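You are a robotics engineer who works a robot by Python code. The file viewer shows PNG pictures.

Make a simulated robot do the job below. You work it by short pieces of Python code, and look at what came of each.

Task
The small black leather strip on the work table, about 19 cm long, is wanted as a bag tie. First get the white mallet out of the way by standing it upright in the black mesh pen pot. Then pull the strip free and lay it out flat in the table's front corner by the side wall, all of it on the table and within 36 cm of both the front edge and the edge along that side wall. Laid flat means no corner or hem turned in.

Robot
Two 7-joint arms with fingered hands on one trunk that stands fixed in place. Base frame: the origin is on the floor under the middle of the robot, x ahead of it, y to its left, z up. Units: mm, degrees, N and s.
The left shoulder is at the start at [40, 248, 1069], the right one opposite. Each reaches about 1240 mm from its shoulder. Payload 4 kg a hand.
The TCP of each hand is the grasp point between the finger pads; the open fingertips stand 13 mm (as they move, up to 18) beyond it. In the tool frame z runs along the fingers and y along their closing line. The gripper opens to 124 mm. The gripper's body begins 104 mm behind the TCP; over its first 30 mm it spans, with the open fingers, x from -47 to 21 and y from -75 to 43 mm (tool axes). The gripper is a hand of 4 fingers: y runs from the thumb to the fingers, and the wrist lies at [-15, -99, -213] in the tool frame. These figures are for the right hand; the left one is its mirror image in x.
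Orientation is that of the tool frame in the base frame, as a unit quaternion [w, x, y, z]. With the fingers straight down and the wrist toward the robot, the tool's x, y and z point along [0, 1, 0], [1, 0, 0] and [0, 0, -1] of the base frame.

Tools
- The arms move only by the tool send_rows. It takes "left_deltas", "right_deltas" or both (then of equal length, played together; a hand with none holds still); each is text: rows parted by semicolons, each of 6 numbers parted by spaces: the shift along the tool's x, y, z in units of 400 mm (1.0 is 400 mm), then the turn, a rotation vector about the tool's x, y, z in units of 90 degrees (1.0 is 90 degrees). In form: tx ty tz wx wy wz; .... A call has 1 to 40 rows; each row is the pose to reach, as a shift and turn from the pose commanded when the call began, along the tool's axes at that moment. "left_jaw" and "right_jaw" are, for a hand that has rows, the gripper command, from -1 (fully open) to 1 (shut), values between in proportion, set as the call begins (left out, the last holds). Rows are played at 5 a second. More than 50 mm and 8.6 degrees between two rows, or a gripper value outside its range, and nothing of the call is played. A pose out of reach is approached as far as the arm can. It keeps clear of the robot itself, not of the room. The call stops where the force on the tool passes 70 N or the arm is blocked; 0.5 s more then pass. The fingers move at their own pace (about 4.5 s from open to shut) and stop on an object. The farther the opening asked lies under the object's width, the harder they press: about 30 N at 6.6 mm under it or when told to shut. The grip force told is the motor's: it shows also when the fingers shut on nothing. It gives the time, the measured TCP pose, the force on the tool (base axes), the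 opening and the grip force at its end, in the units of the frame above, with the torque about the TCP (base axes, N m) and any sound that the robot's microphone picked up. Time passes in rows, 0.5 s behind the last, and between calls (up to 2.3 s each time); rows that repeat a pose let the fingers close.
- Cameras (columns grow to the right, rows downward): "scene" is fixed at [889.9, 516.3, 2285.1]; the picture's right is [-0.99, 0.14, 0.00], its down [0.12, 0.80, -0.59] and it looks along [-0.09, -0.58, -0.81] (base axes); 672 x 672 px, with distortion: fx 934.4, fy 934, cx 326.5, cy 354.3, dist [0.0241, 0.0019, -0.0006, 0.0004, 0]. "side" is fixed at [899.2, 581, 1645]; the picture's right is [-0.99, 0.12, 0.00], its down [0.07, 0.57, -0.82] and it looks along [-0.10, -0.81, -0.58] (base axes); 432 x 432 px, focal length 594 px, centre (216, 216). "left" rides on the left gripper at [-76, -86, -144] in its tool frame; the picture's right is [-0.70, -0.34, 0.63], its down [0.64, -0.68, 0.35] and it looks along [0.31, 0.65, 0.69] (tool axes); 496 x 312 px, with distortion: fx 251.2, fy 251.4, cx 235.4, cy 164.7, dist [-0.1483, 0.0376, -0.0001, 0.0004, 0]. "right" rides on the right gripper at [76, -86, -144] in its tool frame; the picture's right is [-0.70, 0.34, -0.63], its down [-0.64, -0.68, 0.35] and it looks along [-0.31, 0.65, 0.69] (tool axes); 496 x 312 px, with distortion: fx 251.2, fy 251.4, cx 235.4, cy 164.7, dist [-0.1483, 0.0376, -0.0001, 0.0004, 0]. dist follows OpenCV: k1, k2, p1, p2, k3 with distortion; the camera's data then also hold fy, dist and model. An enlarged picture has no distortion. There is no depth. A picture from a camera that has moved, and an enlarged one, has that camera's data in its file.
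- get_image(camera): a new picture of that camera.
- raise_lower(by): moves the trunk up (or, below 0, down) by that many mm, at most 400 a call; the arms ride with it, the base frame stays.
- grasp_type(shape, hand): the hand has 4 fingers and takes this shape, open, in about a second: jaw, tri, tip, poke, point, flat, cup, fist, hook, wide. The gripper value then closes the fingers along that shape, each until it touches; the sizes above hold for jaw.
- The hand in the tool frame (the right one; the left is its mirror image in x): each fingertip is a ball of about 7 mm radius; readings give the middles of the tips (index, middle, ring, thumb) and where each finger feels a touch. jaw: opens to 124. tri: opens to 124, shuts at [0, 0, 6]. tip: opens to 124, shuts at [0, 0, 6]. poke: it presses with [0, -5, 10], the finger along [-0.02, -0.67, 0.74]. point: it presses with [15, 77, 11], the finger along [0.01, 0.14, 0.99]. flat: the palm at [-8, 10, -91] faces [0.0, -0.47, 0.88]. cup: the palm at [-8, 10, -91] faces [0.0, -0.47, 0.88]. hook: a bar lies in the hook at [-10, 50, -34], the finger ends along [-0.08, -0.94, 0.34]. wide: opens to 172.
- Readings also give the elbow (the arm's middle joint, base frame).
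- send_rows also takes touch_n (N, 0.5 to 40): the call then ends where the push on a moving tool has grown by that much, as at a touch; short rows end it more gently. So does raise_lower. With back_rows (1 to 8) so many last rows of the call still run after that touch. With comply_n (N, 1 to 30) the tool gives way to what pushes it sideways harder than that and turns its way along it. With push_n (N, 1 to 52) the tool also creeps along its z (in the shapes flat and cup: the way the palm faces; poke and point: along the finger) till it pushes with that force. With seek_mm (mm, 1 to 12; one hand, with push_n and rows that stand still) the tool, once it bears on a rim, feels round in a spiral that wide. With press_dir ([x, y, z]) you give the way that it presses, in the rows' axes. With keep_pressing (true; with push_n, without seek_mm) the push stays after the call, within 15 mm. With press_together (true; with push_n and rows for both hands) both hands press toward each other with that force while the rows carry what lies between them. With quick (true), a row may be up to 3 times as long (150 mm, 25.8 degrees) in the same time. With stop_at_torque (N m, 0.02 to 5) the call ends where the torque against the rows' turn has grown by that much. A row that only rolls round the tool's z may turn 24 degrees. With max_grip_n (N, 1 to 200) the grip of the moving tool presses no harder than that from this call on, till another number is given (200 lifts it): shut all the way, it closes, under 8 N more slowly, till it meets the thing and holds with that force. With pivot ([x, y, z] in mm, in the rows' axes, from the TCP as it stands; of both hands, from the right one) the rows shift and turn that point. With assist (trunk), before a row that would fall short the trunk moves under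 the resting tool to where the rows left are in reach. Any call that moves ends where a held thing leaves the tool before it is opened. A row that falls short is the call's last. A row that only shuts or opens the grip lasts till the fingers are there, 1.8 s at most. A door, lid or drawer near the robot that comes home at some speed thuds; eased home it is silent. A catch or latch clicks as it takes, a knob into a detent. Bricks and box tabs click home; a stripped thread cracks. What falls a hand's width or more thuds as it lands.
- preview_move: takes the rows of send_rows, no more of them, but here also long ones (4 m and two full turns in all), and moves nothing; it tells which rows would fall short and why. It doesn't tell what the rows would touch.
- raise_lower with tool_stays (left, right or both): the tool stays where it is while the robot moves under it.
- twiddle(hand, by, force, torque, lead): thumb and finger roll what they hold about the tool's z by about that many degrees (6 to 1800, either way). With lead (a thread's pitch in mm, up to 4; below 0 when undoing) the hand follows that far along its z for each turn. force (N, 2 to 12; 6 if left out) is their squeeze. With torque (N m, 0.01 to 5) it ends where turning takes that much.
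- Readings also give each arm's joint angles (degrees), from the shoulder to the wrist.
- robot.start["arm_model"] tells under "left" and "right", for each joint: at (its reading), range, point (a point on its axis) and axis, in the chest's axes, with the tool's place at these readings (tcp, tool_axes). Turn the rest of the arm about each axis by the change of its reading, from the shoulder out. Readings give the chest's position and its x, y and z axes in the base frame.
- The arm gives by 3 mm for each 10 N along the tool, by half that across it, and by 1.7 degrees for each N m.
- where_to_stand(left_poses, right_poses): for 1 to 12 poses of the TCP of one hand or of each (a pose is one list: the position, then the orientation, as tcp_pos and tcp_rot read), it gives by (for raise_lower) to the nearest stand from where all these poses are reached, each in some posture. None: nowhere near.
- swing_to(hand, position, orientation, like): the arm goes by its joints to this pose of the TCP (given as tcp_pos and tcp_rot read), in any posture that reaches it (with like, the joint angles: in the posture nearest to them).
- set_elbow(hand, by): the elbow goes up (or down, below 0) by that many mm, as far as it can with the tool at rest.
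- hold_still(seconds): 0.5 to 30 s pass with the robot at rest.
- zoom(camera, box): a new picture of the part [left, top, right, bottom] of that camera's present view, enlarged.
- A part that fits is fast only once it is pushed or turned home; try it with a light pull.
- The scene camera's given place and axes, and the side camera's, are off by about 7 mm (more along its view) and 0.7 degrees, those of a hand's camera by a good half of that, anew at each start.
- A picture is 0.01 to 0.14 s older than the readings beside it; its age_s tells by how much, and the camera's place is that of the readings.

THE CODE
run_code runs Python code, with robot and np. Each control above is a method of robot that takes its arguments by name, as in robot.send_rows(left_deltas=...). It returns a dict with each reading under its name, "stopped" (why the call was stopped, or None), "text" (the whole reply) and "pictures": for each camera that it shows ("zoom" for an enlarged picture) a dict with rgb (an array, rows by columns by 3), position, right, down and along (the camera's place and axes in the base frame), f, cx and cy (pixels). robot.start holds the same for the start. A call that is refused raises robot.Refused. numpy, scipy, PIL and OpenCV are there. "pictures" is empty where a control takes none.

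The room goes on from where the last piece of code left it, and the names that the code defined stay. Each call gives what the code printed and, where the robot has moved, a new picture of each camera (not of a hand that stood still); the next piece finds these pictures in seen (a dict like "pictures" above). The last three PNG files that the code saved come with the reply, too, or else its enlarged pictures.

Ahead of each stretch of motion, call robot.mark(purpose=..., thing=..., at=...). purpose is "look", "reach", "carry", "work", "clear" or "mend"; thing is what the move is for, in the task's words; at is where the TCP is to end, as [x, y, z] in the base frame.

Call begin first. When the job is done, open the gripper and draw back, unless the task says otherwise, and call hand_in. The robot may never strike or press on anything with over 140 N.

Request:
begin()

```text
The code runs in /workdir/runs/start0.
time: 0.0
left_tcp_pos: [862.3, -104.0, 1119.5]
left_tcp_rot: [-0.001, 0.707, 0.707, 0.001]
left_wrist_force: [0.4, 0.5, -0.2]
left_ft_torque: [0.01, 0.03, -0.02]
left_grip_width: 123.7
left_finger_force: 0.0
left_shape: jaw
left_fingertips: [[-7.9, 67.8, 5.5], [8.8, 68.9, 4.6], [25.7, 70.0, 0.1], [-0.4, -69.1, 0.1]]
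left_joint angles: [113.2, 12.4, -81.0, 76.0, -112.1, 88.3, -117.7]
left_elbow: [533.6, 324.2, 1204.6]
right_tcp_pos: [493.5, -613.5, 1052.8]
right_tcp_rot: [0.0, 0.707, 0.707, 0.0]
right_wrist_force: [-0.2, 0.3, 0.8]
right_ft_torque: [0.02, 0.01, -0.06]
right_grip_width: 123.6
right_finger_force: 0.1
right_shape: jaw
right_fingertips: [[6.9, 69.4, 5.7], [-8.9, 69.2, 4.9], [-25.6, 70.4, -0.9], [0.3, -68.4, 1.1]]
right_joint angles: [13.1, 71.0, 38.1, 121.7, 78.3, -101.8, 19.3]
right_elbow: [80.2, -746.2, 920.9]
trunk travel left (down, up): [-232.0, 246.0]
chest position: [5.3, -3.6, 1072.2]
chest axes: [[0.9887, 0.0006, -0.1498], [0.0, 1.0, 0.0042], [0.1498, -0.0041, 0.9887]]
at 0 s; pictures: scene, right, left, side
```

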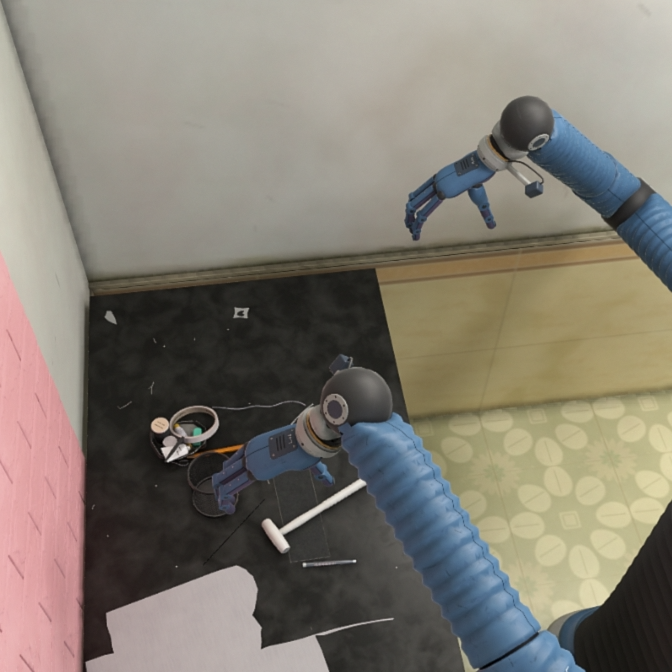

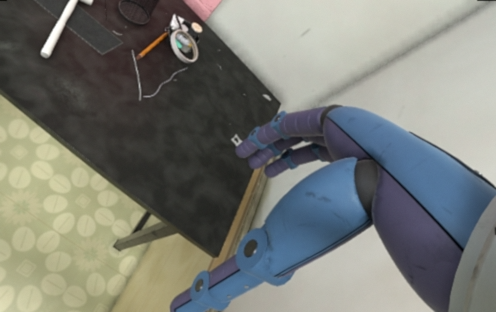

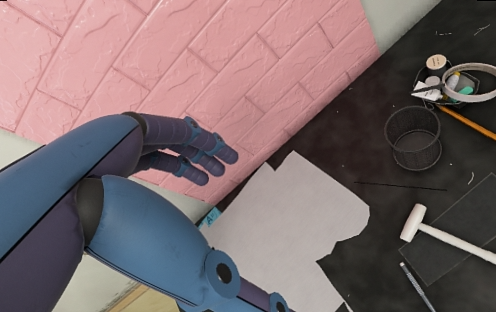

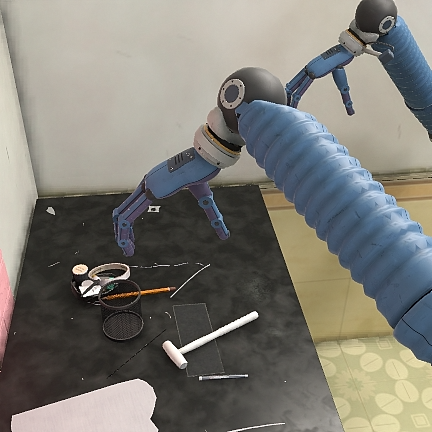

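```python
import cv2
from PIL import Image
S=robot.start
print(S.keys())
for k,v in S['pictures'].items():
    print(k,{a:b for a,b in v.items() if a!='rgb'})
print(S['arm_model'])
z1=robot.zoom(camera='side',box=[60,240,280,400])
z2=robot.zoom(camera='scene',box=[130,380,400,600])
z3=robot.zoom(camera='left',box=[350,40,496,312])
for z in (z1,z2,z3):
    p=z['pictures']['zoom'];print(p['rgb'].shape,{a:b for a,b in p.items() if a!='rgb'})
```

```text
dict_keys(['stopped', 'text', 'time', 'left_tcp_pos', 'left_tcp_rot', 'left_wrist_force', 'left_ft_torque', 'left_grip_width', 'left_finger_force', 'left_shape', 'left_fingertips', 'left_joint angles', 'left_elbow', 'right_tcp_pos', 'right_tcp_rot', 'right_wrist_force', 'right_ft_torque', 'right_grip_width', 'right_finger_force', 'right_shape', 'right_fingertips', 'right_joint angles', 'right_elbow', 'trunk travel left (down, up)', 'chest position', 'chest axes', 'pictures', 'arm_model'])
scene {'position': array([ 889.9,  516.3, 2285.1]), 'right': array([-0.9896,  0.144 ,  0.    ]), 'down': array([ 0.1162,  0.7986, -0.5905]), 'along': array([-0.085 , -0.5843, -0.8071]), 'f': 934.4, 'cx': 326.5, 'cy': 354.3, 'fy': 934.0, 'dist': array([ 0.0241,  0.0019, -0.0006,  0.0004,  0.    ]), 'model': 'radial', 'age_s': 0.12}
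right {'position': array([ 408.6, -537.7, 1196.5]), 'right': array([ 0.3392, -0.6959,  0.633 ]), 'down': array([-0.6814, -0.6456, -0.3447]), 'along': array([ 0.6485, -0.3144, -0.6933]), 'f': 251.2, 'cx': 235.4, 'cy': 164.7, 'fy': 251.4, 'dist': array([-1.483e-01,  3.760e-02, -1.000e-04,  4.000e-04,  0.000e+00]), 'model': 'radial', 'age_s': 0.047}
left {'position': array([ 773.2, -180.4, 1262.4]), 'right': array([-0.3373, -0.6959, -0.634 ]), 'down': array([-0.6815,  0.6451, -0.3455]), 'along': array([ 0.6495,  0.3155, -0.6919]), 'f': 251.2, 'cx': 235.4, 'cy': 164.7, 'fy': 251.4, 'dist': array([-1.483e-01,  3.760e-02, -1.000e-04,  4.000e-04,  0.000e+00]), 'model': 'radial', 'age_s': 0.018}
side {'position': array([ 899.2,  581. , 1645. ]), 'right': array([-0.9923,  0.1236,  0.    ]), 'down': array([ 0.0714,  0.5733, -0.8163]), 'along': array([-0.1009, -0.81  , -0.5777]), 'f': 593.5, 'cx': 216.0, 'cy': 216.0, 'age_s': 0.064}
{'left': {'at': [113.17, 12.39, -80.97, 76.03, -112.08, 88.29, -117.69], 'range': [[-66.0, 170.0], [-23.0, 147.0], [-147.0, 147.0], [2.0, 144.0], [-164.0, 164.0], [-115.0, 115.0], [-172.0, 172.0]], 'point': [[34.8, 167.2, 0.8], [34.8, 252.5, 0.4], [174.6, 286.1, 60.9], [505.7, 329.4, 210.5], [589.1, 209.9, 271.2], [701.3, -78.4, 375.4], [740.8, -78.7, 337.1]], 'axis': [[-0.0006, -1.0, 0.0041], [-0.3979, 0.004, 0.9174], [-0.8962, -0.2156, -0.3877], [0.4237, -0.1573, -0.892], [-0.3438, 0.8832, -0.3191], [0.6172, 0.4686, 0.632], [-0.7176, 0.006, 0.6964]], 'slides': [False, False, False, False, False, False, False], 'tcp': [832.0, -95.0, 180.1], 'tool_axes': [[0.0012, 1.0, -0.0073], [0.9881, -0.0001, 0.154], [0.154, -0.0074, -0.988]]}, 'right': {'at': [13.14, 71.02, 38.09, 121.68, 78.27, -101.83, 19.3], 'range': [[-66.0, 170.0], [-23.0, 147.0], [-147.0, 147.0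], [2.0, 144.0], [-164.0, 164.0], [-115.0, 115.0], [-172.0, 172.0]], 'point': [[34.6, -158.3, 2.1], [34.5, -243.6, 2.5], [46.2, -391.3, -46.3], [96.5, -743.3, -132.6], [187.2, -726.0, -4.5], [349.4, -618.7, 257.6], [388.9, -619.0, 219.2]], 'axis': [[-0.0006, -1.0, 0.0041], [-0.9727, -0.0003, -0.2319], [0.0748, -0.947, -0.3125], [-0.7729, -0.2531, 0.5819], [0.497, 0.3288, 0.803], [0.2292, -0.9423, 0.244], [0.7172, -0.006, -0.6968]], 'slides': [False, False, False, False, False, False, False], 'tcp': [480.1, -605.3, 62.0], 'tool_axes': [[0.0012, 1.0, -0.0074], [0.9882, 0.0, 0.1534], [0.1534, -0.0075, -0.9881]]}}
(432, 432, 3) {'position': array([ 899.2,  581. , 1645. ]), 'right': array([-0.9923,  0.1236,  0.    ]), 'down': array([ 0.0714,  0.5733, -0.8163]), 'along': array([-0.1009, -0.81  , -0.5777]), 'f': 1165.3, 'cx': 306.3, 'cy': 11.8, 'age_s': 0.064}
(672, 672, 3) {'position': array([ 889.9,  516.3, 2285.1]), 'right': array([-0.9896,  0.144 ,  0.    ]), 'down': array([ 0.1162,  0.7986, -0.5905]), 'along': array([-0.085 , -0.5843, -0.8071]), 'f': 2326.4, 'cx': 488.9, 'cy': -1.7, 'age_s': 0.12}
(312, 496, 3) {'position': array([ 773.2, -180.4, 1262.4]), 'right': array([-0.3373, -0.6959, -0.634 ]), 'down': array([-0.6815,  0.6451, -0.3455]), 'along': array([ 0.6495,  0.3155, -0.6919]), 'f': 246.3, 'cx': 195.8, 'cy': 142.6, 'age_s': 0.018}
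at 0 s; pictures: 002_zoom.png, 003_zoom.png, 004_zoom.png
```

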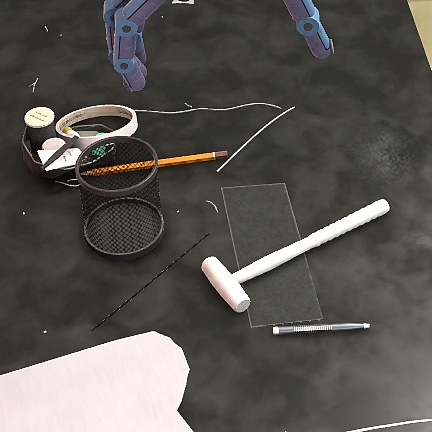

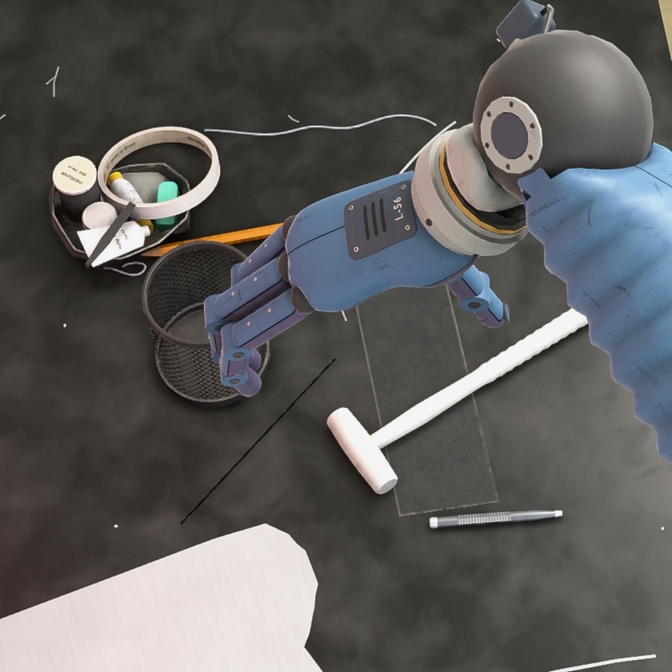

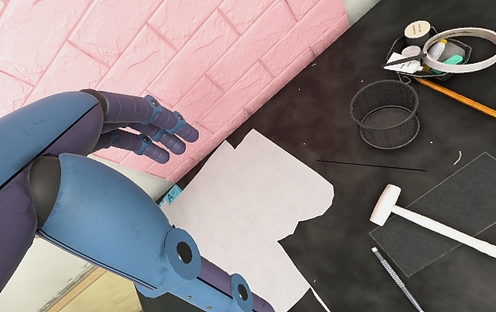

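```python
def Z(cam,box):
    p=robot.zoom(camera=cam,box=box)['pictures']['zoom'];return p
def show(p,name,scale=2,gain=1.0,gamma=1.0,grid=0):
    a=p['rgb'] if isinstance(p,dict) else p
    a=(255*np.clip(gain*(a/255.)**gamma,0,1)).astype(np.uint8)
    a=cv2.resize(a,None,fx=scale,fy=scale,interpolation=cv2.INTER_CUBIC)
    Image.fromarray(a).save(name)
zl=Z('left',[376,190,496,290])
zr=Z('right',[20,0,180,100])
zs=Z('side',[150,290,270,390])
for n,p in (('a',zl),('b',zr),('c',zs)):
    print({a:b for a,b in p.items() if a!='rgb'}); show(p,n+'.png',2,gamma=0.75)
```

```text
{'position': array([ 773.2, -180.4, 1262.4]), 'right': array([-0.3373, -0.6959, -0.634 ]), 'down': array([-0.6815,  0.6451, -0.3455]), 'along': array([ 0.6495,  0.3155, -0.6919]), 'f': 653.3, 'cx': -300.3, 'cy': -69.3, 'age_s': 0.018}
{'position': array([ 408.6, -537.7, 1196.5]), 'right': array([ 0.3392, -0.6959,  0.633 ]), 'down': array([-0.6814, -0.6456, -0.3447]), 'along': array([ 0.6485, -0.3144, -0.6933]), 'f': 622.2, 'cx': 628.6, 'cy': 474.4, 'age_s': 0.047}
{'position': array([ 899.2,  581. , 1645. ]), 'right': array([-0.9923,  0.1236,  0.    ]), 'down': array([ 0.0714,  0.5733, -0.8163]), 'along': array([-0.1009, -0.81  , -0.5777]), 'f': 2136.4, 'cx': 237.6, 'cy': -230.4, 'age_s': 0.064}
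at 0 s; pictures: a.png, b.png, c.png
```

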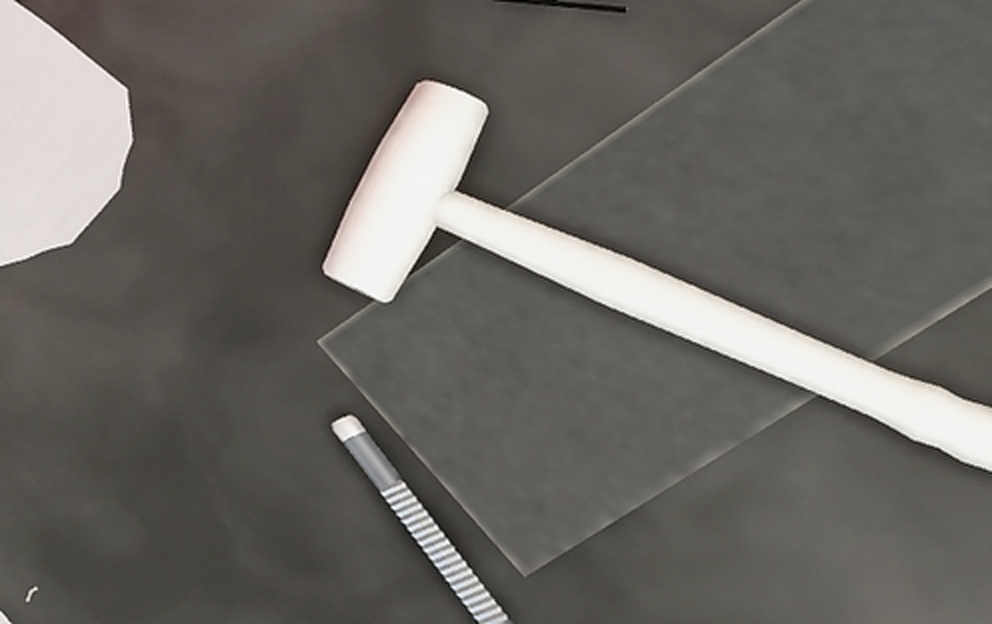

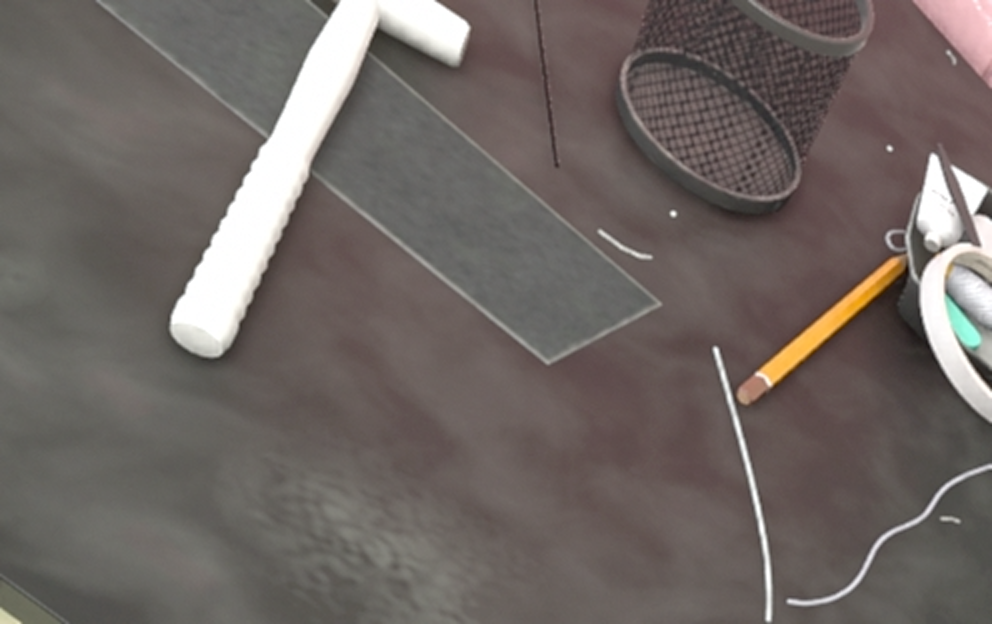

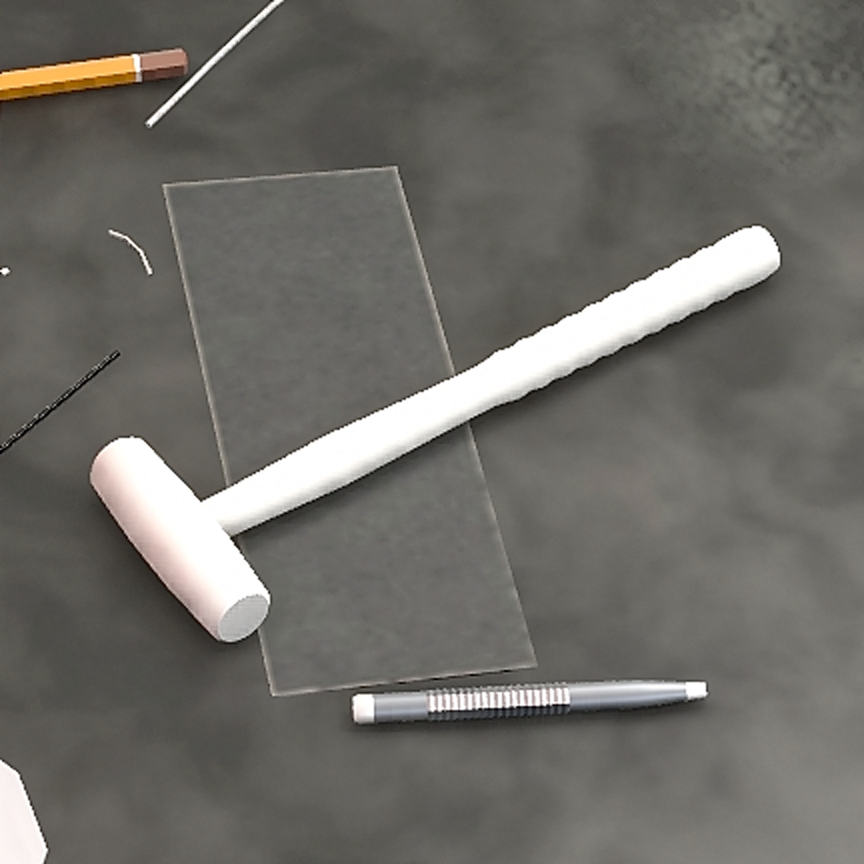

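```python
def ray(p,u,v,s=1):
    if s!=1: u=(u+0.5)/s-0.5; v=(v+0.5)/s-0.5
    fy=p.get('fy',p['f'])
    if 'dist' in p:
        K=np.array([[p['f'],0,p['cx']],[0,fy,p['cy']],[0,0,1]])
        x,y=cv2.undistortPointsIter(np.array([[[u,v]]],float),K,np.array(p['dist']),None,None,(3,100,1e-9))[0,0]
    else: x=(u-p['cx'])/p['f'];y=(v-p['cy'])/fy
    d=x*p['right']+y*p['down']+p['along'];return np.array(p['position']),d/np.linalg.norm(d)
def tri(*rs):
    A=np.zeros((3,3));b=np.zeros(3)
    for o,d in rs:
        M=np.eye(3)-np.outer(d,d);A+=M;b+=M@o
    X=np.linalg.solve(A,b)
    return X.round(1),[round(float(np.linalg.norm(np.cross(X-o,d))),1) for o,d in rs]
def onz(r,z):
    o,d=r;return (o+d*(z-o[2])/d[2]).round(1)
def proj(p,X):
    X=np.atleast_2d(X)-p['position']
    c=np.stack([X@p['right'],X@p['down'],X@p['along']],1)
    K=np.array([[p['f'],0,p['cx']],[0,p.get('fy',p['f']),p['cy']],[0,0,1]])
    return cv2.projectPoints(c.astype(float),np.zeros(3),np.zeros(3),K,np.array(p.get('dist',np.zeros(5)),float))[0][:,0]
zc=z2['pictures']['zoom']
print('A',tri(ray(zs,163,185,2),ray(zr,661,304,2)))
print('B',tri(ray(zs,398,166,2),ray(zr,549,364,2)))
print('C',tri(ray(zs,537,666,2),ray(zl,526,576,2),ray(zc,499,502)))
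print('D',tri(ray(zs,273,696,2),ray(zl,318,342,2),ray(zc,400,516)))
print('thread',tri(ray(zs,119,353,2),ray(zl,626,9,2),ray(zc,335,359),ray(zr,557,166,2)))
print('handle end',tri(ray(zs,768,248,2),ray(zr,197,335,2)))
print('headend',tri(ray(zs,244,617,2),ray(zl,356,288,2),ray(zc,386,485)))
zp_s=Z('side',[85,265,165,350]);zp_l=Z('left',[370,90,470,180]);zp_c=Z('scene',[170,440,260,530])
for n,p in (('a',zp_s),('b',zp_l),('c',zp_c)):
    show(p,n+'.png',2 if n!='c' else 1,gamma=0.6)
```

```text
A (array([ 872.7, -346.7,  751.2]), [6.0, 6.0])
B (array([ 802.4, -346.9,  751.2]), [5.7, 5.7])
C (array([ 781.3, -157.4,  752.2]), [9.6, 13.0, 3.5])
D (array([ 851.6, -157.2,  749.2]), [9.3, 12.8, 3.5])
thread (array([ 883.8, -282.8,  752. ]), [10.1, 11.7, 4.2, 4.0])
handle end (array([ 700.3, -293.2,  758.9]), [5.0, 5.0])
headend (array([ 857.9, -177. ,  758.3]), [8.7, 13.2, 4.6])
at 0 s; pictures: a.png, b.png, c.png
```

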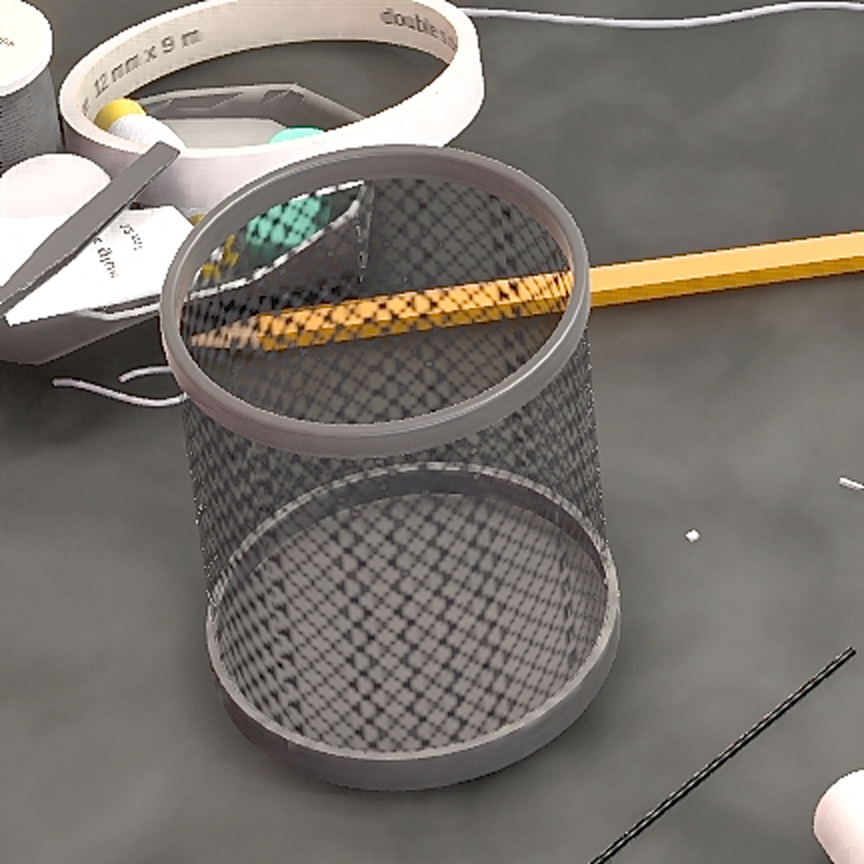

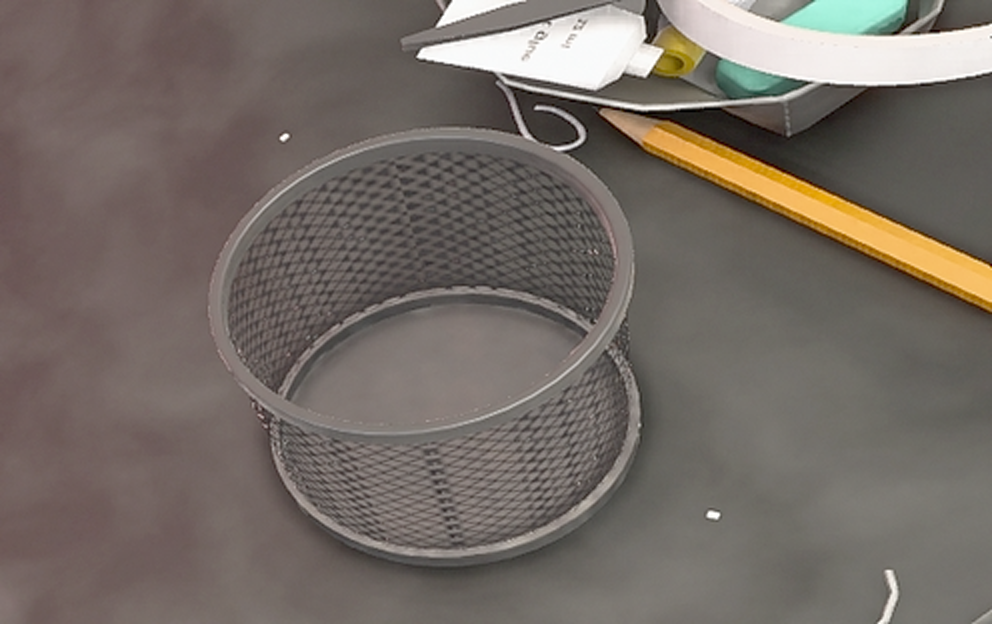

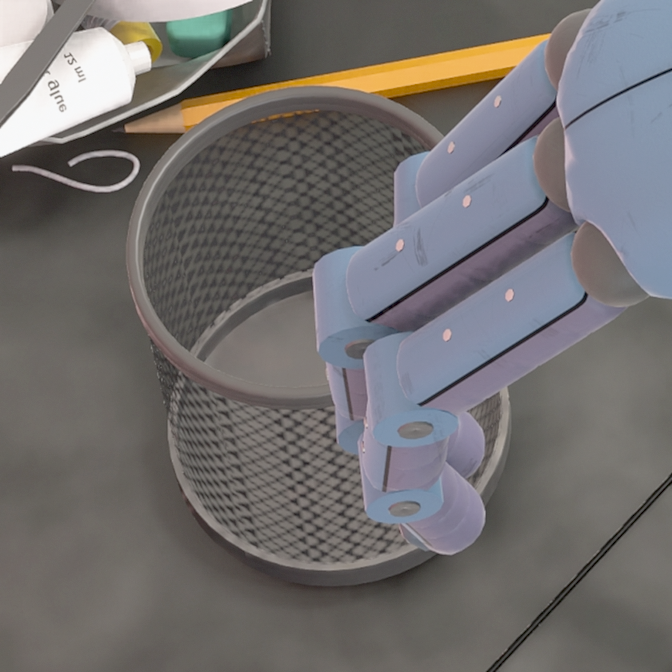

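```python
from scipy.spatial.transform import Rotation as Rot
def Rq(q): return Rot.from_quat([q[1],q[2],q[3],q[0]]).as_matrix()
def qR(R):
    q=Rot.from_matrix(R).as_quat();return [float(q[3]),float(q[0]),float(q[1]),float(q[2])]
def tips(r,h): return np.array(r[h+'_tcp_pos'])+np.array(r[h+'_fingertips'])@Rq(r[h+'_tcp_rot']).T
def overlay(p,pts,name,scale=2,gamma=0.8,rad=None):
    a=(255*(p['rgb']/255.)**gamma).astype(np.uint8)
    a=cv2.resize(a,None,fx=scale,fy=scale,interpolation=cv2.INTER_CUBIC)
    pts=np.atleast_2d(pts)
    for X,(u,v) in zip(pts,proj(p,pts)):
        if abs(u)>5000 or abs(v)>5000: continue
        c=(int(round((u+.5)*scale-.5)),int(round((v+.5)*scale-.5)))
        cv2.circle(a,c,1,(255,0,0),-1)
        if rad: cv2.circle(a,c,int(rad*p['f']*scale/((X-p['position'])@p['along'])),(255,0,0),1)
    Image.fromarray(a).save(name)
f1=Z('side',[100,150,240,290]);f2=Z('scene',[395,140,510,255]);f3=Z('scene',[205,420,345,560])
overlay(f1,tips(S,'left'),'a.png',2,rad=7);overlay(f2,tips(S,'right'),'b.png',1,rad=7);overlay(f3,tips(S,'left'),'c.png',1,rad=7)
print(proj(f1,tips(S,'left'))*2,proj(f2,tips(S,'right')),proj(f3,tips(S,'left')))
```

```text
[[223.31367046 570.21394197]
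 [219.28860856 611.14895549]
 [213.88951127 641.70630778]
 [802.01354736 527.61202677]] [[125.63778956 590.38521951]
 [116.25114646 551.37530614]
 [103.1628445  499.87496196]
 [558.69989446 517.61133036]] [[136.47716275 351.35848989]
 [137.37445697 401.39971691]
 [137.3378165  447.17324893]
 [604.49323281 304.97816155]]
at 0 s; pictures: a.png, b.png, c.png
```

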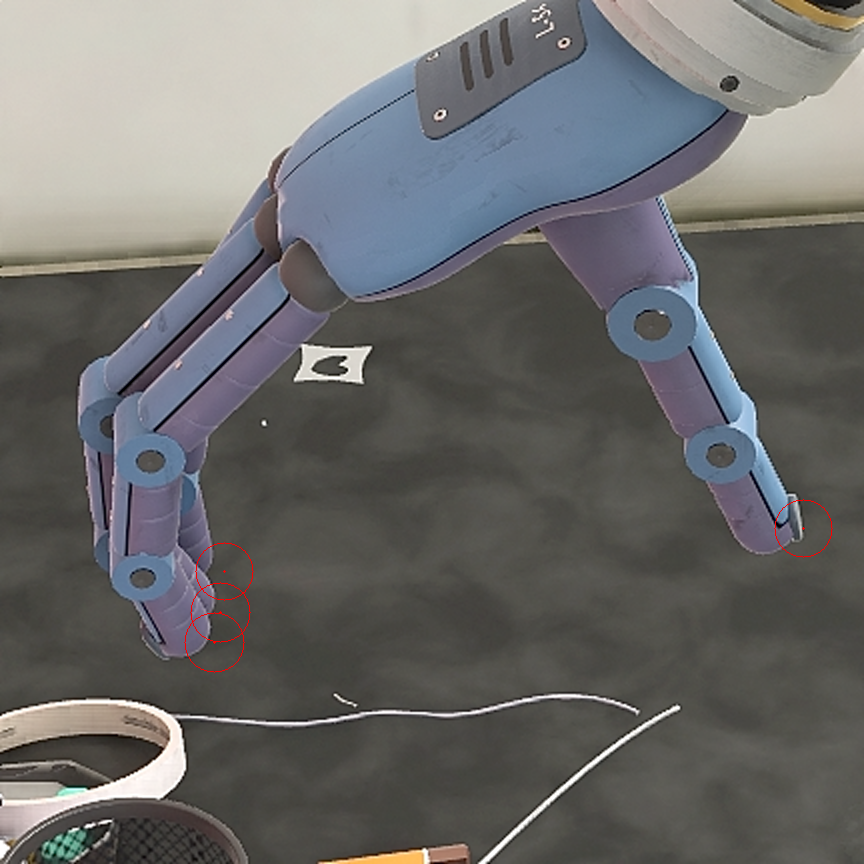

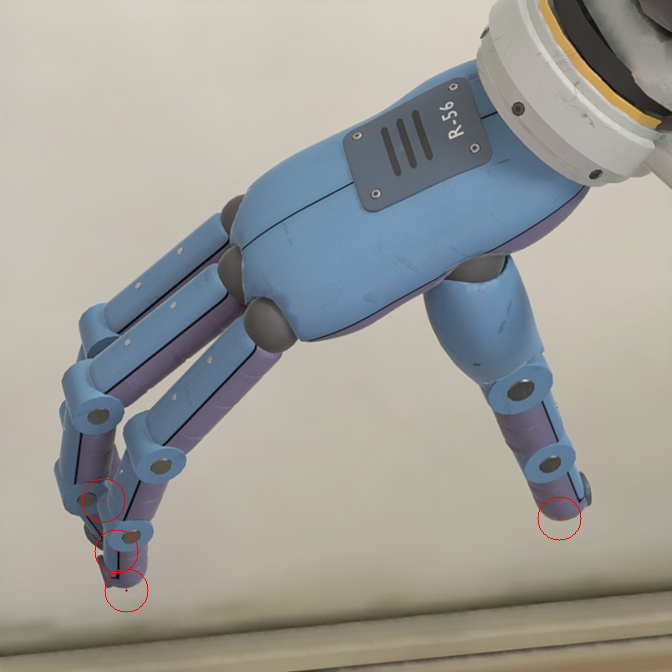

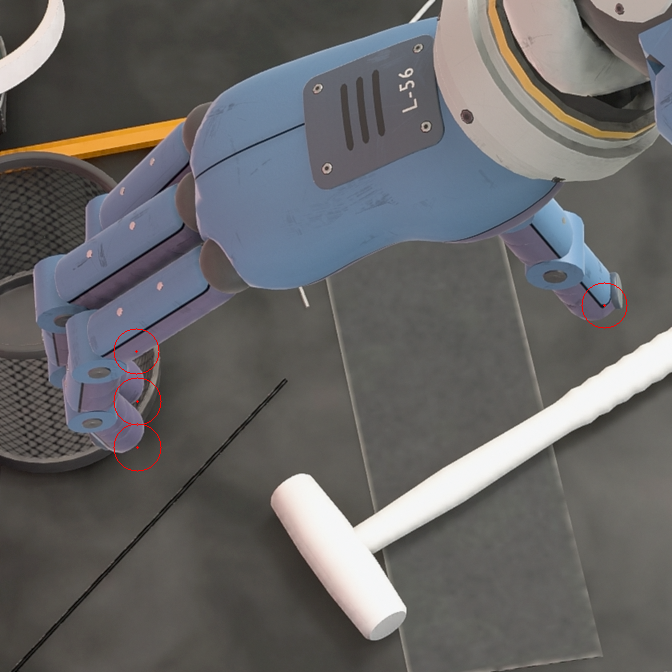

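```python
g1=Z('right',[120,50,300,270]);g2=Z('scene',[200,240,420,460]);g3=Z('side',[130,170,290,330])
overlay(g1,tips(S,'right'),'a.png',3,rad=7,gamma=.65);show(g2,'b.png',1.5,gamma=.65);show(g3,'c.png',2,gamma=.65)
```

```text
at 0 s; pictures: a.png, b.png, c.png
```

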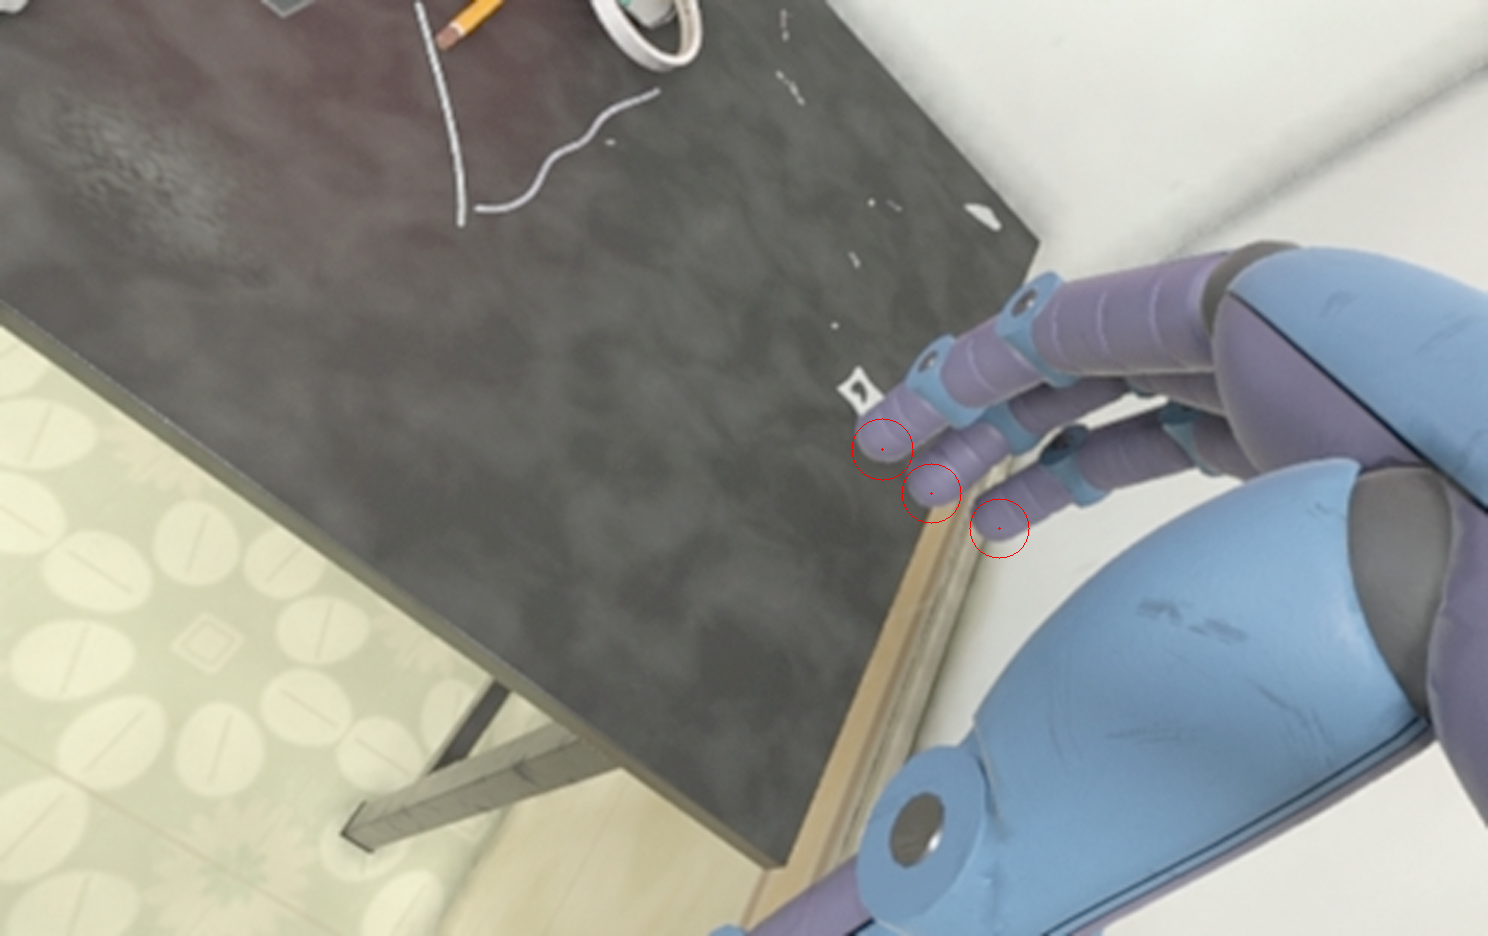

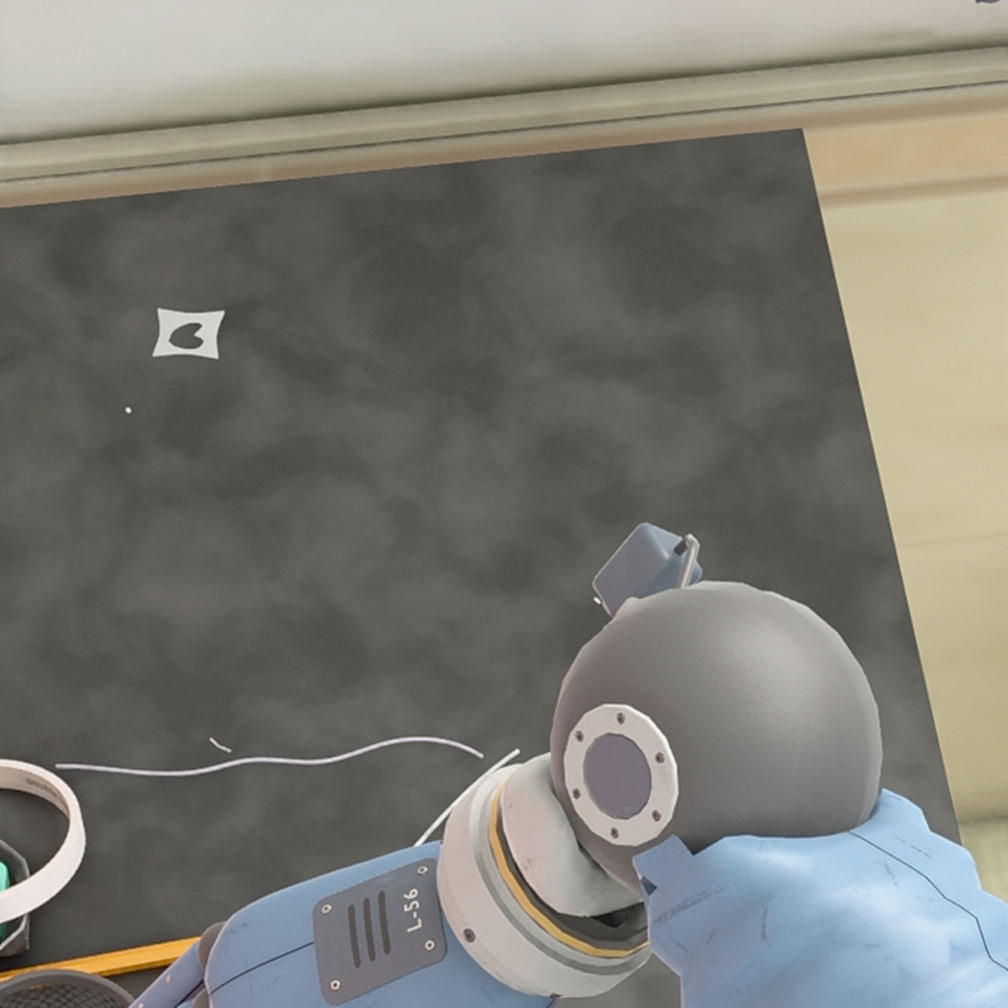

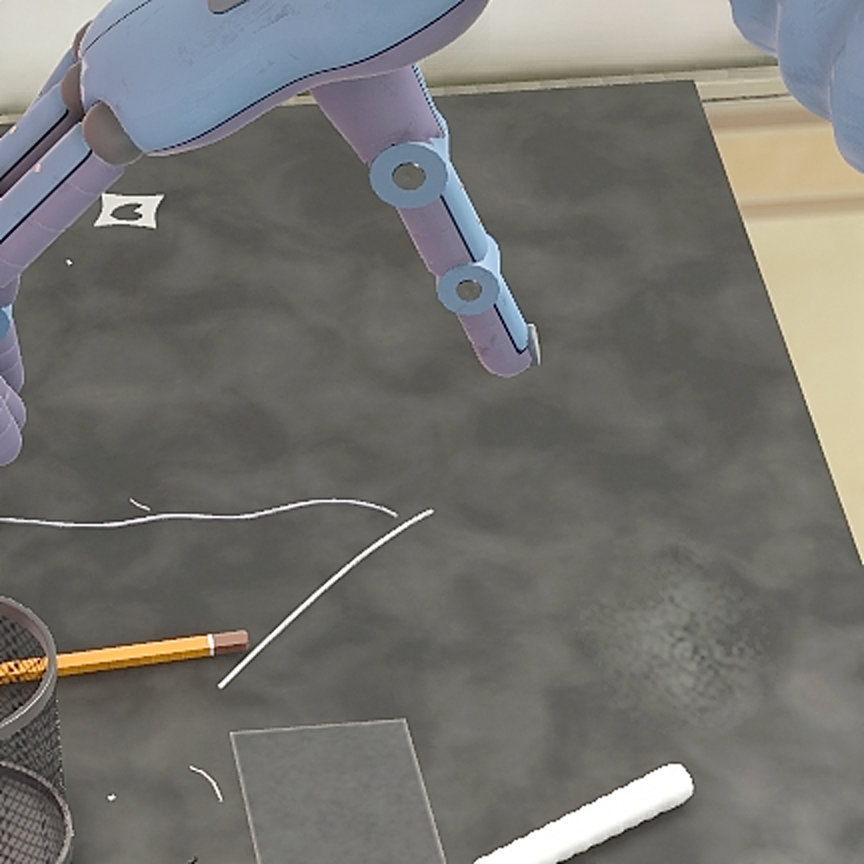

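```python
from scipy.optimize import least_squares
for p in (zl,zp_l): p['cam']='left'
for p in (zr,g1): p['cam']='right'
for p in (zs,zp_s,f1,g3): p['cam']='side'
for p in (zc,zp_c,f2,f3,g2): p['cam']='scene'
for k,p in S['pictures'].items(): p['cam']=k
SP=S['pictures']
obs={ 'A':[(zs,163,185,2),(zr,661,304,2)],'B':[(zs,398,166,2),(zr,549,364,2)],
'C':[(zs,537,666,2),(zl,526,576,2),(zc,499,502,1)],'D':[(zs,273,696,2),(zl,318,342,2),(zc,400,516,1)],
'thr':[(zs,119,353,2),(zl,626,9,2),(zc,335,359,1),(zr,557,166,2)],
'dot1':[(zp_s,692,535,2),(zp_l,713,515,2),(zr,673,213,2)],
'dot2':[(zp_l,284,137,2),(zr,889,148,2),(zc,65,325,1)],
'dot3':[(g1,835,325,3),(g2,128,410,1.5),(g3,69,262,2)],
'corner':[(g1,786,864,3),(g2,802,128,1.5),(g3,694,81,2)],
'stick1':[(g1,461,224,3),(g2,519,751,1.5),(g3,432,511,2)],
'stick0':[(zr,716,348,2),(g3,220,687,2)],
'wthr':[(g1,476,208,3),(g2,482,756,1.5),(g3,397,515,2)],
'corner2':[(g1,1040,241,3),(SP['scene'],90,296,1),(SP['side'],37,198,1)],
}
tl=tips(S,'left');tr=tips(S,'right')
known=[(f1,182,629,2,tl[2]),(f1,766,526,2,tl[3]),(f2,126,565,1,tr[0]),(f2,561,499,1,tr[3]),(f3,121,429,1,tl[2]),(f3,596,298,1,tl[3]),
(g1,884,435,3,tr[0]),(g1,935,480,3,tr[1]),(g1,1001,515,3,tr[2])]
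cams=['scene','side','left','right']
def corr(p,c):
    B=np.stack([p['right'],p['down'],p['along']],1)
    B2=B@Rot.from_rotvec(np.radians(c[3:])).as_matrix()
    q=dict(p);q['position']=p['position']+B@c[:3];q['right'],q['down'],q['along']=B2.T;return q
def solve(zprior=None):
    names=list(obs)
    def res(x):
        C={c:x[6*i:6*i+6] for i,c in enumerate(cams)};zt=x[24];r=[]
        for c in cams:
            s=np.array([4,4,7,.4,.4,.4])*(1 if c in('scene','side') else .55);r+=list(C[c]/s)
        def e(p,u,v,s,X,sig):
            o,d=ray(corr(p,C[p['cam']]),u,v,s);return list(np.cross(X-o,d)/sig)
        for i,n in enumerate(names):
            X=x[25+3*i:28+3*i];r.append((X[2]-zt-(0 if 'corner' in n else 1))/.6)
            for p,u,v,s in obs[n]: r+=e(p,u,v,s,X,2 if n=='corner2' else .6)
        for p,u,v,s,X in known: r+=e(p,u,v,s,X,1.0)
        if zprior: r.append((zt-zprior)/.5)
        return np.array(r)
    x0=np.r_[np.zeros(24),750,np.concatenate([onz(ray(*obs[n][0]),750) for n in names])]
    s=least_squares(res,x0);x=s.x
    sd=np.sqrt(np.diag(np.linalg.inv(s.jac.T@s.jac)))
    print('cost',s.cost,'zt',x[24],sd[24],sd[25:28])
    return {c:x[6*i:6*i+6] for i,c in enumerate(cams)},x[24],{n:x[25+3*i:28+3*i] for i,n in enumerate(names)}
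CAL,ZT,PT=solve()
np.set_printoptions(precision=2,suppress=True)
for c in CAL: print(c,CAL[c])
for n in PT: print(n,PT[n])
def K(p): return corr(p,CAL[p['cam']])
def Z(cam,box):
    p=robot.zoom(camera=cam,box=box)['pictures']['zoom'];p['cam']=cam;return p
```

```text
cost 21.417255495591146 zt 750.9824109001275 1.4120588253687723 [0.9961901  1.19684369 1.45192703]
scene [-1.06 -2.39 11.49 -0.32  0.13 -0.57]
side [-0.37 -2.36 -4.5  -0.27  0.57 -0.3 ]
left [-2.59 -2.07  8.33  0.18 -0.31 -0.05]
right [-1.03  1.91 -6.58 -0.25  0.01  0.44]
A [ 864.33 -344.15  751.74]
B [ 794.07 -343.83  751.88]
C [ 779.17 -151.88  751.97]
D [ 849.09 -150.65  751.93]
thr [ 881.94 -277.66  751.84]
dot1 [ 912.64 -313.78  751.91]
dot2 [1075.33 -331.17  752.06]
dot3 [ 918.71 -672.05  752.03]
corner [ 591.32 -797.86  751.16]
stick1 [ 768.52 -469.06  752.05]
stick0 [ 867.   -370.59  752.07]
wthr [ 783.98 -468.25  752.03]
corner2 [1199.01 -798.49  751.1 ]
at 0 s; pictures: none, as the robot has not moved
```

```python
print('front edge',onz(ray(K(g2),959,841,1.5),751),onz(ray(K(g3),863,567,2),751),onz(ray(K(SP['side']),345,431),751))
# pot: top-rim ridge points
top=[(zp_s,[(171,315),(582,265),(400,153),(350,433),(230,205),(520,375),(220,397),(520,180)]),(zp_l,[(218,310),(625,260),(450,134),(395,433),(290,185),(560,375),(270,400),(570,170)])]
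bot=[(zp_s,[(211,630),(612,595),(440,466),(400,755),(560,690),(270,728)]),(zp_l,[(277,440),(636,410),(450,291),(450,552),(570,513),(340,522)])]
def fitc(L,z0):
    def r(x): return [np.linalg.norm((lambda o,d:(o+d*(x[2]-o[2])/d[2]))(*ray(K(p),u,v,2))[:2]-x[:2])-x[3] for p,pts in L for u,v in pts]
    s=least_squares(r,[960,-290,z0,40]);return s.x,np.std(s.fun)
print('top',fitc(top,840),'bot',fitc(bot,757))
print('handle end',tri(ray(K(zs),766,246,2),ray(K(zr),197,336,2)))
print('head near end',tri(ray(K(zs),244,617,2),ray(K(zl),358,282,2),ray(K(f3),388,625)))
print('head far end',tri(ray(K(zs),116,460,2),ray(K(zl),455,98,2),ray(K(f3),290,490),ray(K(zr),465,46,2)))
print('neck',tri(ray(K(zs),215,520,2),ray(K(zl),440,207,2),ray(K(f3),360,543)))
# widths of handle from the side view
a=zs['rgb'].astype(float).mean(2);m=(a>190).astype(np.uint8)
n,lab=cv2.connectedComponents(m);m=lab==lab[200,225]
vv,uu=np.nonzero(m);kz=K(zs)
P=np.array([ (lambda o,d:o+d*(760.5-o[2])/d[2])(*ray(kz,u,v)) for u,v in zip(uu,vv)])
a=zl['rgb'].astype(float).mean(2);m=(a>190).astype(np.uint8)
n,lab=cv2.connectedComponents(m);m=lab==lab[160,350]
vv,uu=np.nonzero(m);kz=K(zl)
P2=np.array([ (lambda o,d:o+d*(760.5-o[2])/d[2])(*ray(kz,u,v)) for u,v in zip(uu,vv)])
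h=P[P[:,0]<840];c=h.mean(0);ax=np.linalg.svd(h-c,full_matrices=False)[2][0];ax*=np.sign(ax[0]);pe=np.array([-ax[1],ax[0],0])
print(c,ax,np.degrees(np.arctan2(ax[1],ax[0])))
for Q in (P,P2):
    s=(Q-c)@ax;t=(Q-c)@pe;print(s.min(),s.max())
    print([(k,round(float(np.ptp(t[abs(s-k)<1])),1),round(float(t[abs(s-k)<1].mean()),1)) for k in range(-80,120,8) if (abs(s-k)<1).any()])
```

```text
front edge [ 591.9 -400.8  751. ] [ 591.3 -412.9  751. ] [589.6  -1.6 751. ]
top (array([ 968.69, -290.9 ,  848.07,   39.38]), np.float64(0.5377873652109783)) bot (array([ 969.51, -292.55,  759.62,   39.86]), np.float64(0.43216357774262204))
handle end (array([ 692.5, -289.6,  760. ]), [0.0, 0.0])
head near end (array([ 855.3, -170.9,  759.8]), [0.5, 0.7, 0.5])
head far end (array([ 884.9, -228. ,  761.5]), [0.4, 1.3, 0.5, 1.0])
neck (array([ 861. , -202.3,  763.3]), [1.1, 0.3, 0.8])
[ 766.04 -253.18  760.5 ] [0.89 0.45 0.  ] 26.78420957035039
-85.72530647995367 123.42931775989224
[(-80, 17.5, 0.5), (-72, 16.4, 0.5), (-64, 16.7, -0.1), (-56, 16.7, 0.3), (-48, 16.6, -0.4), (-40, 16.6, 0.3), (-32, 17.1, 0.6), (-24, 15.8, -0.1), (-16, 15.5, -0.2), (-8, 17.3, -0.1), (0, 15.7, -0.0), (8, 16.0, -0.3), (16, 13.4, 0.0), (24, 14.6, 0.4), (32, 13.9, 0.2), (40, 14.5, 0.2), (48, 16.6, 0.5), (56, 15.1, -0.4), (64, 15.9, -0.4), (72, 15.0, -0.6), (80, 14.6, -0.3), (88, 13.7, -0.4), (96, 13.0, -0.1), (104, 10.9, -1.2), (112, 67.1, -4.6)]
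-2.745032019092126 126.24118593254227
[(0, 12.9, 3.1), (8, 13.4, 1.7), (16, 12.1, 1.7), (24, 11.7, 1.6), (32, 11.9, 1.5), (40, 12.5, 1.8), (48, 13.0, 1.6), (56, 13.3, 1.7), (64, 13.9, 1.5), (72, 13.6, 1.7), (80, 12.9, 1.6), (88, 12.2, 1.6), (96, 11.7, 1.7), (104, 11.2, 1.6), (112, 66.7, 1.4)]
at 0 s; pictures: none, as the robot has not moved
```

```python
from scipy.spatial.transform import Slerp
from scipy.interpolate import BSpline
R0=np.array([[0,1,0],[1,0,0],[0,0,-1.]]).T
def Rz(a): return Rot.from_euler('z',a,degrees=True).as_matrix()
def ORI(phi,pitch=0):
    # tool x points to azimuth phi when pitch=0; pitch raises tool x
    h=np.array([np.cos(np.radians(phi)),np.sin(np.radians(phi)),0]);up=np.array([0,0,1.]);a=np.radians(pitch)
    x=h*np.cos(a)+up*np.sin(a);z=h*np.sin(a)-up*np.cos(a);return np.stack([x,np.cross(z,x),z],1)
def pose(r,h='right'): return np.array(r[h+'_tcp_pos'],float),Rq(r[h+'_tcp_rot'])
def rows(base,poses):
    p0,Rb=base
    return '; '.join(' '.join('%.5f'%v for v in np.r_[Rb.T@(p-p0)/400,np.degrees(Rot.from_matrix(Rb.T@R).as_rotvec())/90]) for p,R in poses)
def bez(P,t):
    P=np.array(P,float)
    while len(P)>1: P=P[:-1]*(1-t)+P[1:]*t
    return P[0]
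def sample(fn,vmax=44,wmax=7.5,ramp=3):
    ts=np.linspace(0,1,400);Q=[fn(t) for t in ts]
    d=[max(np.linalg.norm(b[0]-a[0])/vmax,np.degrees(Rot.from_matrix(a[1].T@b[1]).magnitude())/wmax) for a,b in zip(Q,Q[1:])]
    s=np.r_[0,np.cumsum(d)];n=1
    while True:
        w=np.array([min(1,(i+.7)/ramp,(n-i-.3)/ramp) for i in range(n)])
        if w.sum()>=s[-1]:break
        n+=1
    return [fn(np.interp(x,s,ts)) for x in np.cumsum(w)/w.sum()*s[-1]]
def jaw(w): return 1-2*w/124
def rep(r):
    print({k:r[k] for k in r if k.startswith('right') or k in('time','stopped')});
    known=set(r.keys());print([l for l in r['text'].split('\n') if l.split(':')[0] not in known])
WR=np.array([-15,-99,-213.]);CM=np.array([76,-86,-144.])
E0=np.array([692.5,-289.6,758.5]);H0=np.array([870,-199.3,761.]);AX=(H0-E0)/np.linalg.norm(H0-E0);PHI=np.degrees(np.arctan2(AX[1],AX[0]))
G=E0+AX*153;print(G,PHI)
cur=pose(S)
pre=np.r_[G[:2],800]
p0=cur[0]
path1=sample(lambda t:(bez([p0,p0+[150,170,-70],pre+[-10,-15,110],pre],t),ORI(90+(PHI-90)*min(1,t/0.85))))
print(len(path1))
for p,R in path1: w=p+R@WR;print(p,w,np.linalg.norm(tl-w,axis=1).min().round())
print(robot.preview_move(right_deltas=rows(cur,path1))['text'])
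test=[path1[len(path1)//2],path1[-1],(np.r_[G[:2],767],ORI(PHI)),(np.array([850,-240,870.]),ORI(35,30)),(np.array([980,-280,1020.]),ORI(45,78)),(np.array([1000,-260,903.]),ORI(45,78))]
print(robot.preview_move(right_deltas=rows(cur,test)))
```

```text
[ 828.86 -220.23  760.42] 26.963914970566027
17
[ 499.57 -606.61 1049.97] [ 400.33 -619.88 1262.97] 664.0
[ 514.31 -589.86 1043.13] [ 414.59 -598.95 1256.13] 638.0
[ 537.67 -563.18 1032.33] [ 437.57 -565.67 1245.33] 596.0
[ 563.56 -533.49 1020.3 ] [ 463.54 -528.69 1233.3 ] 549.0
[ 589.34 -503.77 1008.13] [ 489.94 -491.71 1221.13] 502.0
[ 615.01 -474.06  995.69] [ 516.76 -454.76 1208.69] 455.0
[ 640.53 -444.4   982.85] [ 543.98 -417.86 1195.85] 408.0
[ 665.87 -414.83  969.43] [ 571.61 -381.05 1182.43] 360.0
[ 690.98 -385.42  955.26] [ 599.65 -344.38 1168.26] 312.0
[ 715.78 -356.27  940.05] [ 628.1  -307.92 1153.05] 264.0
[ 740.14 -327.5   923.46] [ 656.94 -271.78 1136.46] 217.0
[ 763.84 -299.37  904.95] [ 686.16 -236.19 1117.95] 170.0
[ 786.46 -272.35  883.66] [ 715.63 -201.58 1096.66] 126.0
[ 807.03 -247.55  858.2 ] [ 744.88 -169.04 1071.2 ] 94.0
[ 821.64 -229.61  830.52] [ 763.38 -148.18 1043.52] 93.0
[ 827.6  -221.99  809.36] [ 769.34 -140.55 1022.36] 106.0
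[ 828.86 -220.23  800.  ] [ 770.6  -138.79 1013.  ] 114.0
every row is in reach
right fingertips at the last pose, as now bent (base frame): [[867.0, -278.0, 797.0], [852.0, -285.0, 797.0], [837.0, -294.0, 802.0], [797.0, -158.0, 801.0]]
{'stopped': None, 'text': 'every row is in reach\nright fingertips at the last pose, as now bent (base frame): [[1053.0, -304.0, 912.0], [1051.0, -306.0, 895.0], [1046.0, -313.0, 879.0], [952.0, -210.0, 905.0]]', 'every row is in reach': '', 'right fingertips at the last pose, as now bent (base frame)': [[1053.0, -304.0, 912.0], [1051.0, -306.0, 895.0], [1046.0, -313.0, 879.0], [952.0, -210.0, 905.0]], 'pictures': {}}
at 0 s; pictures: scene, side
```

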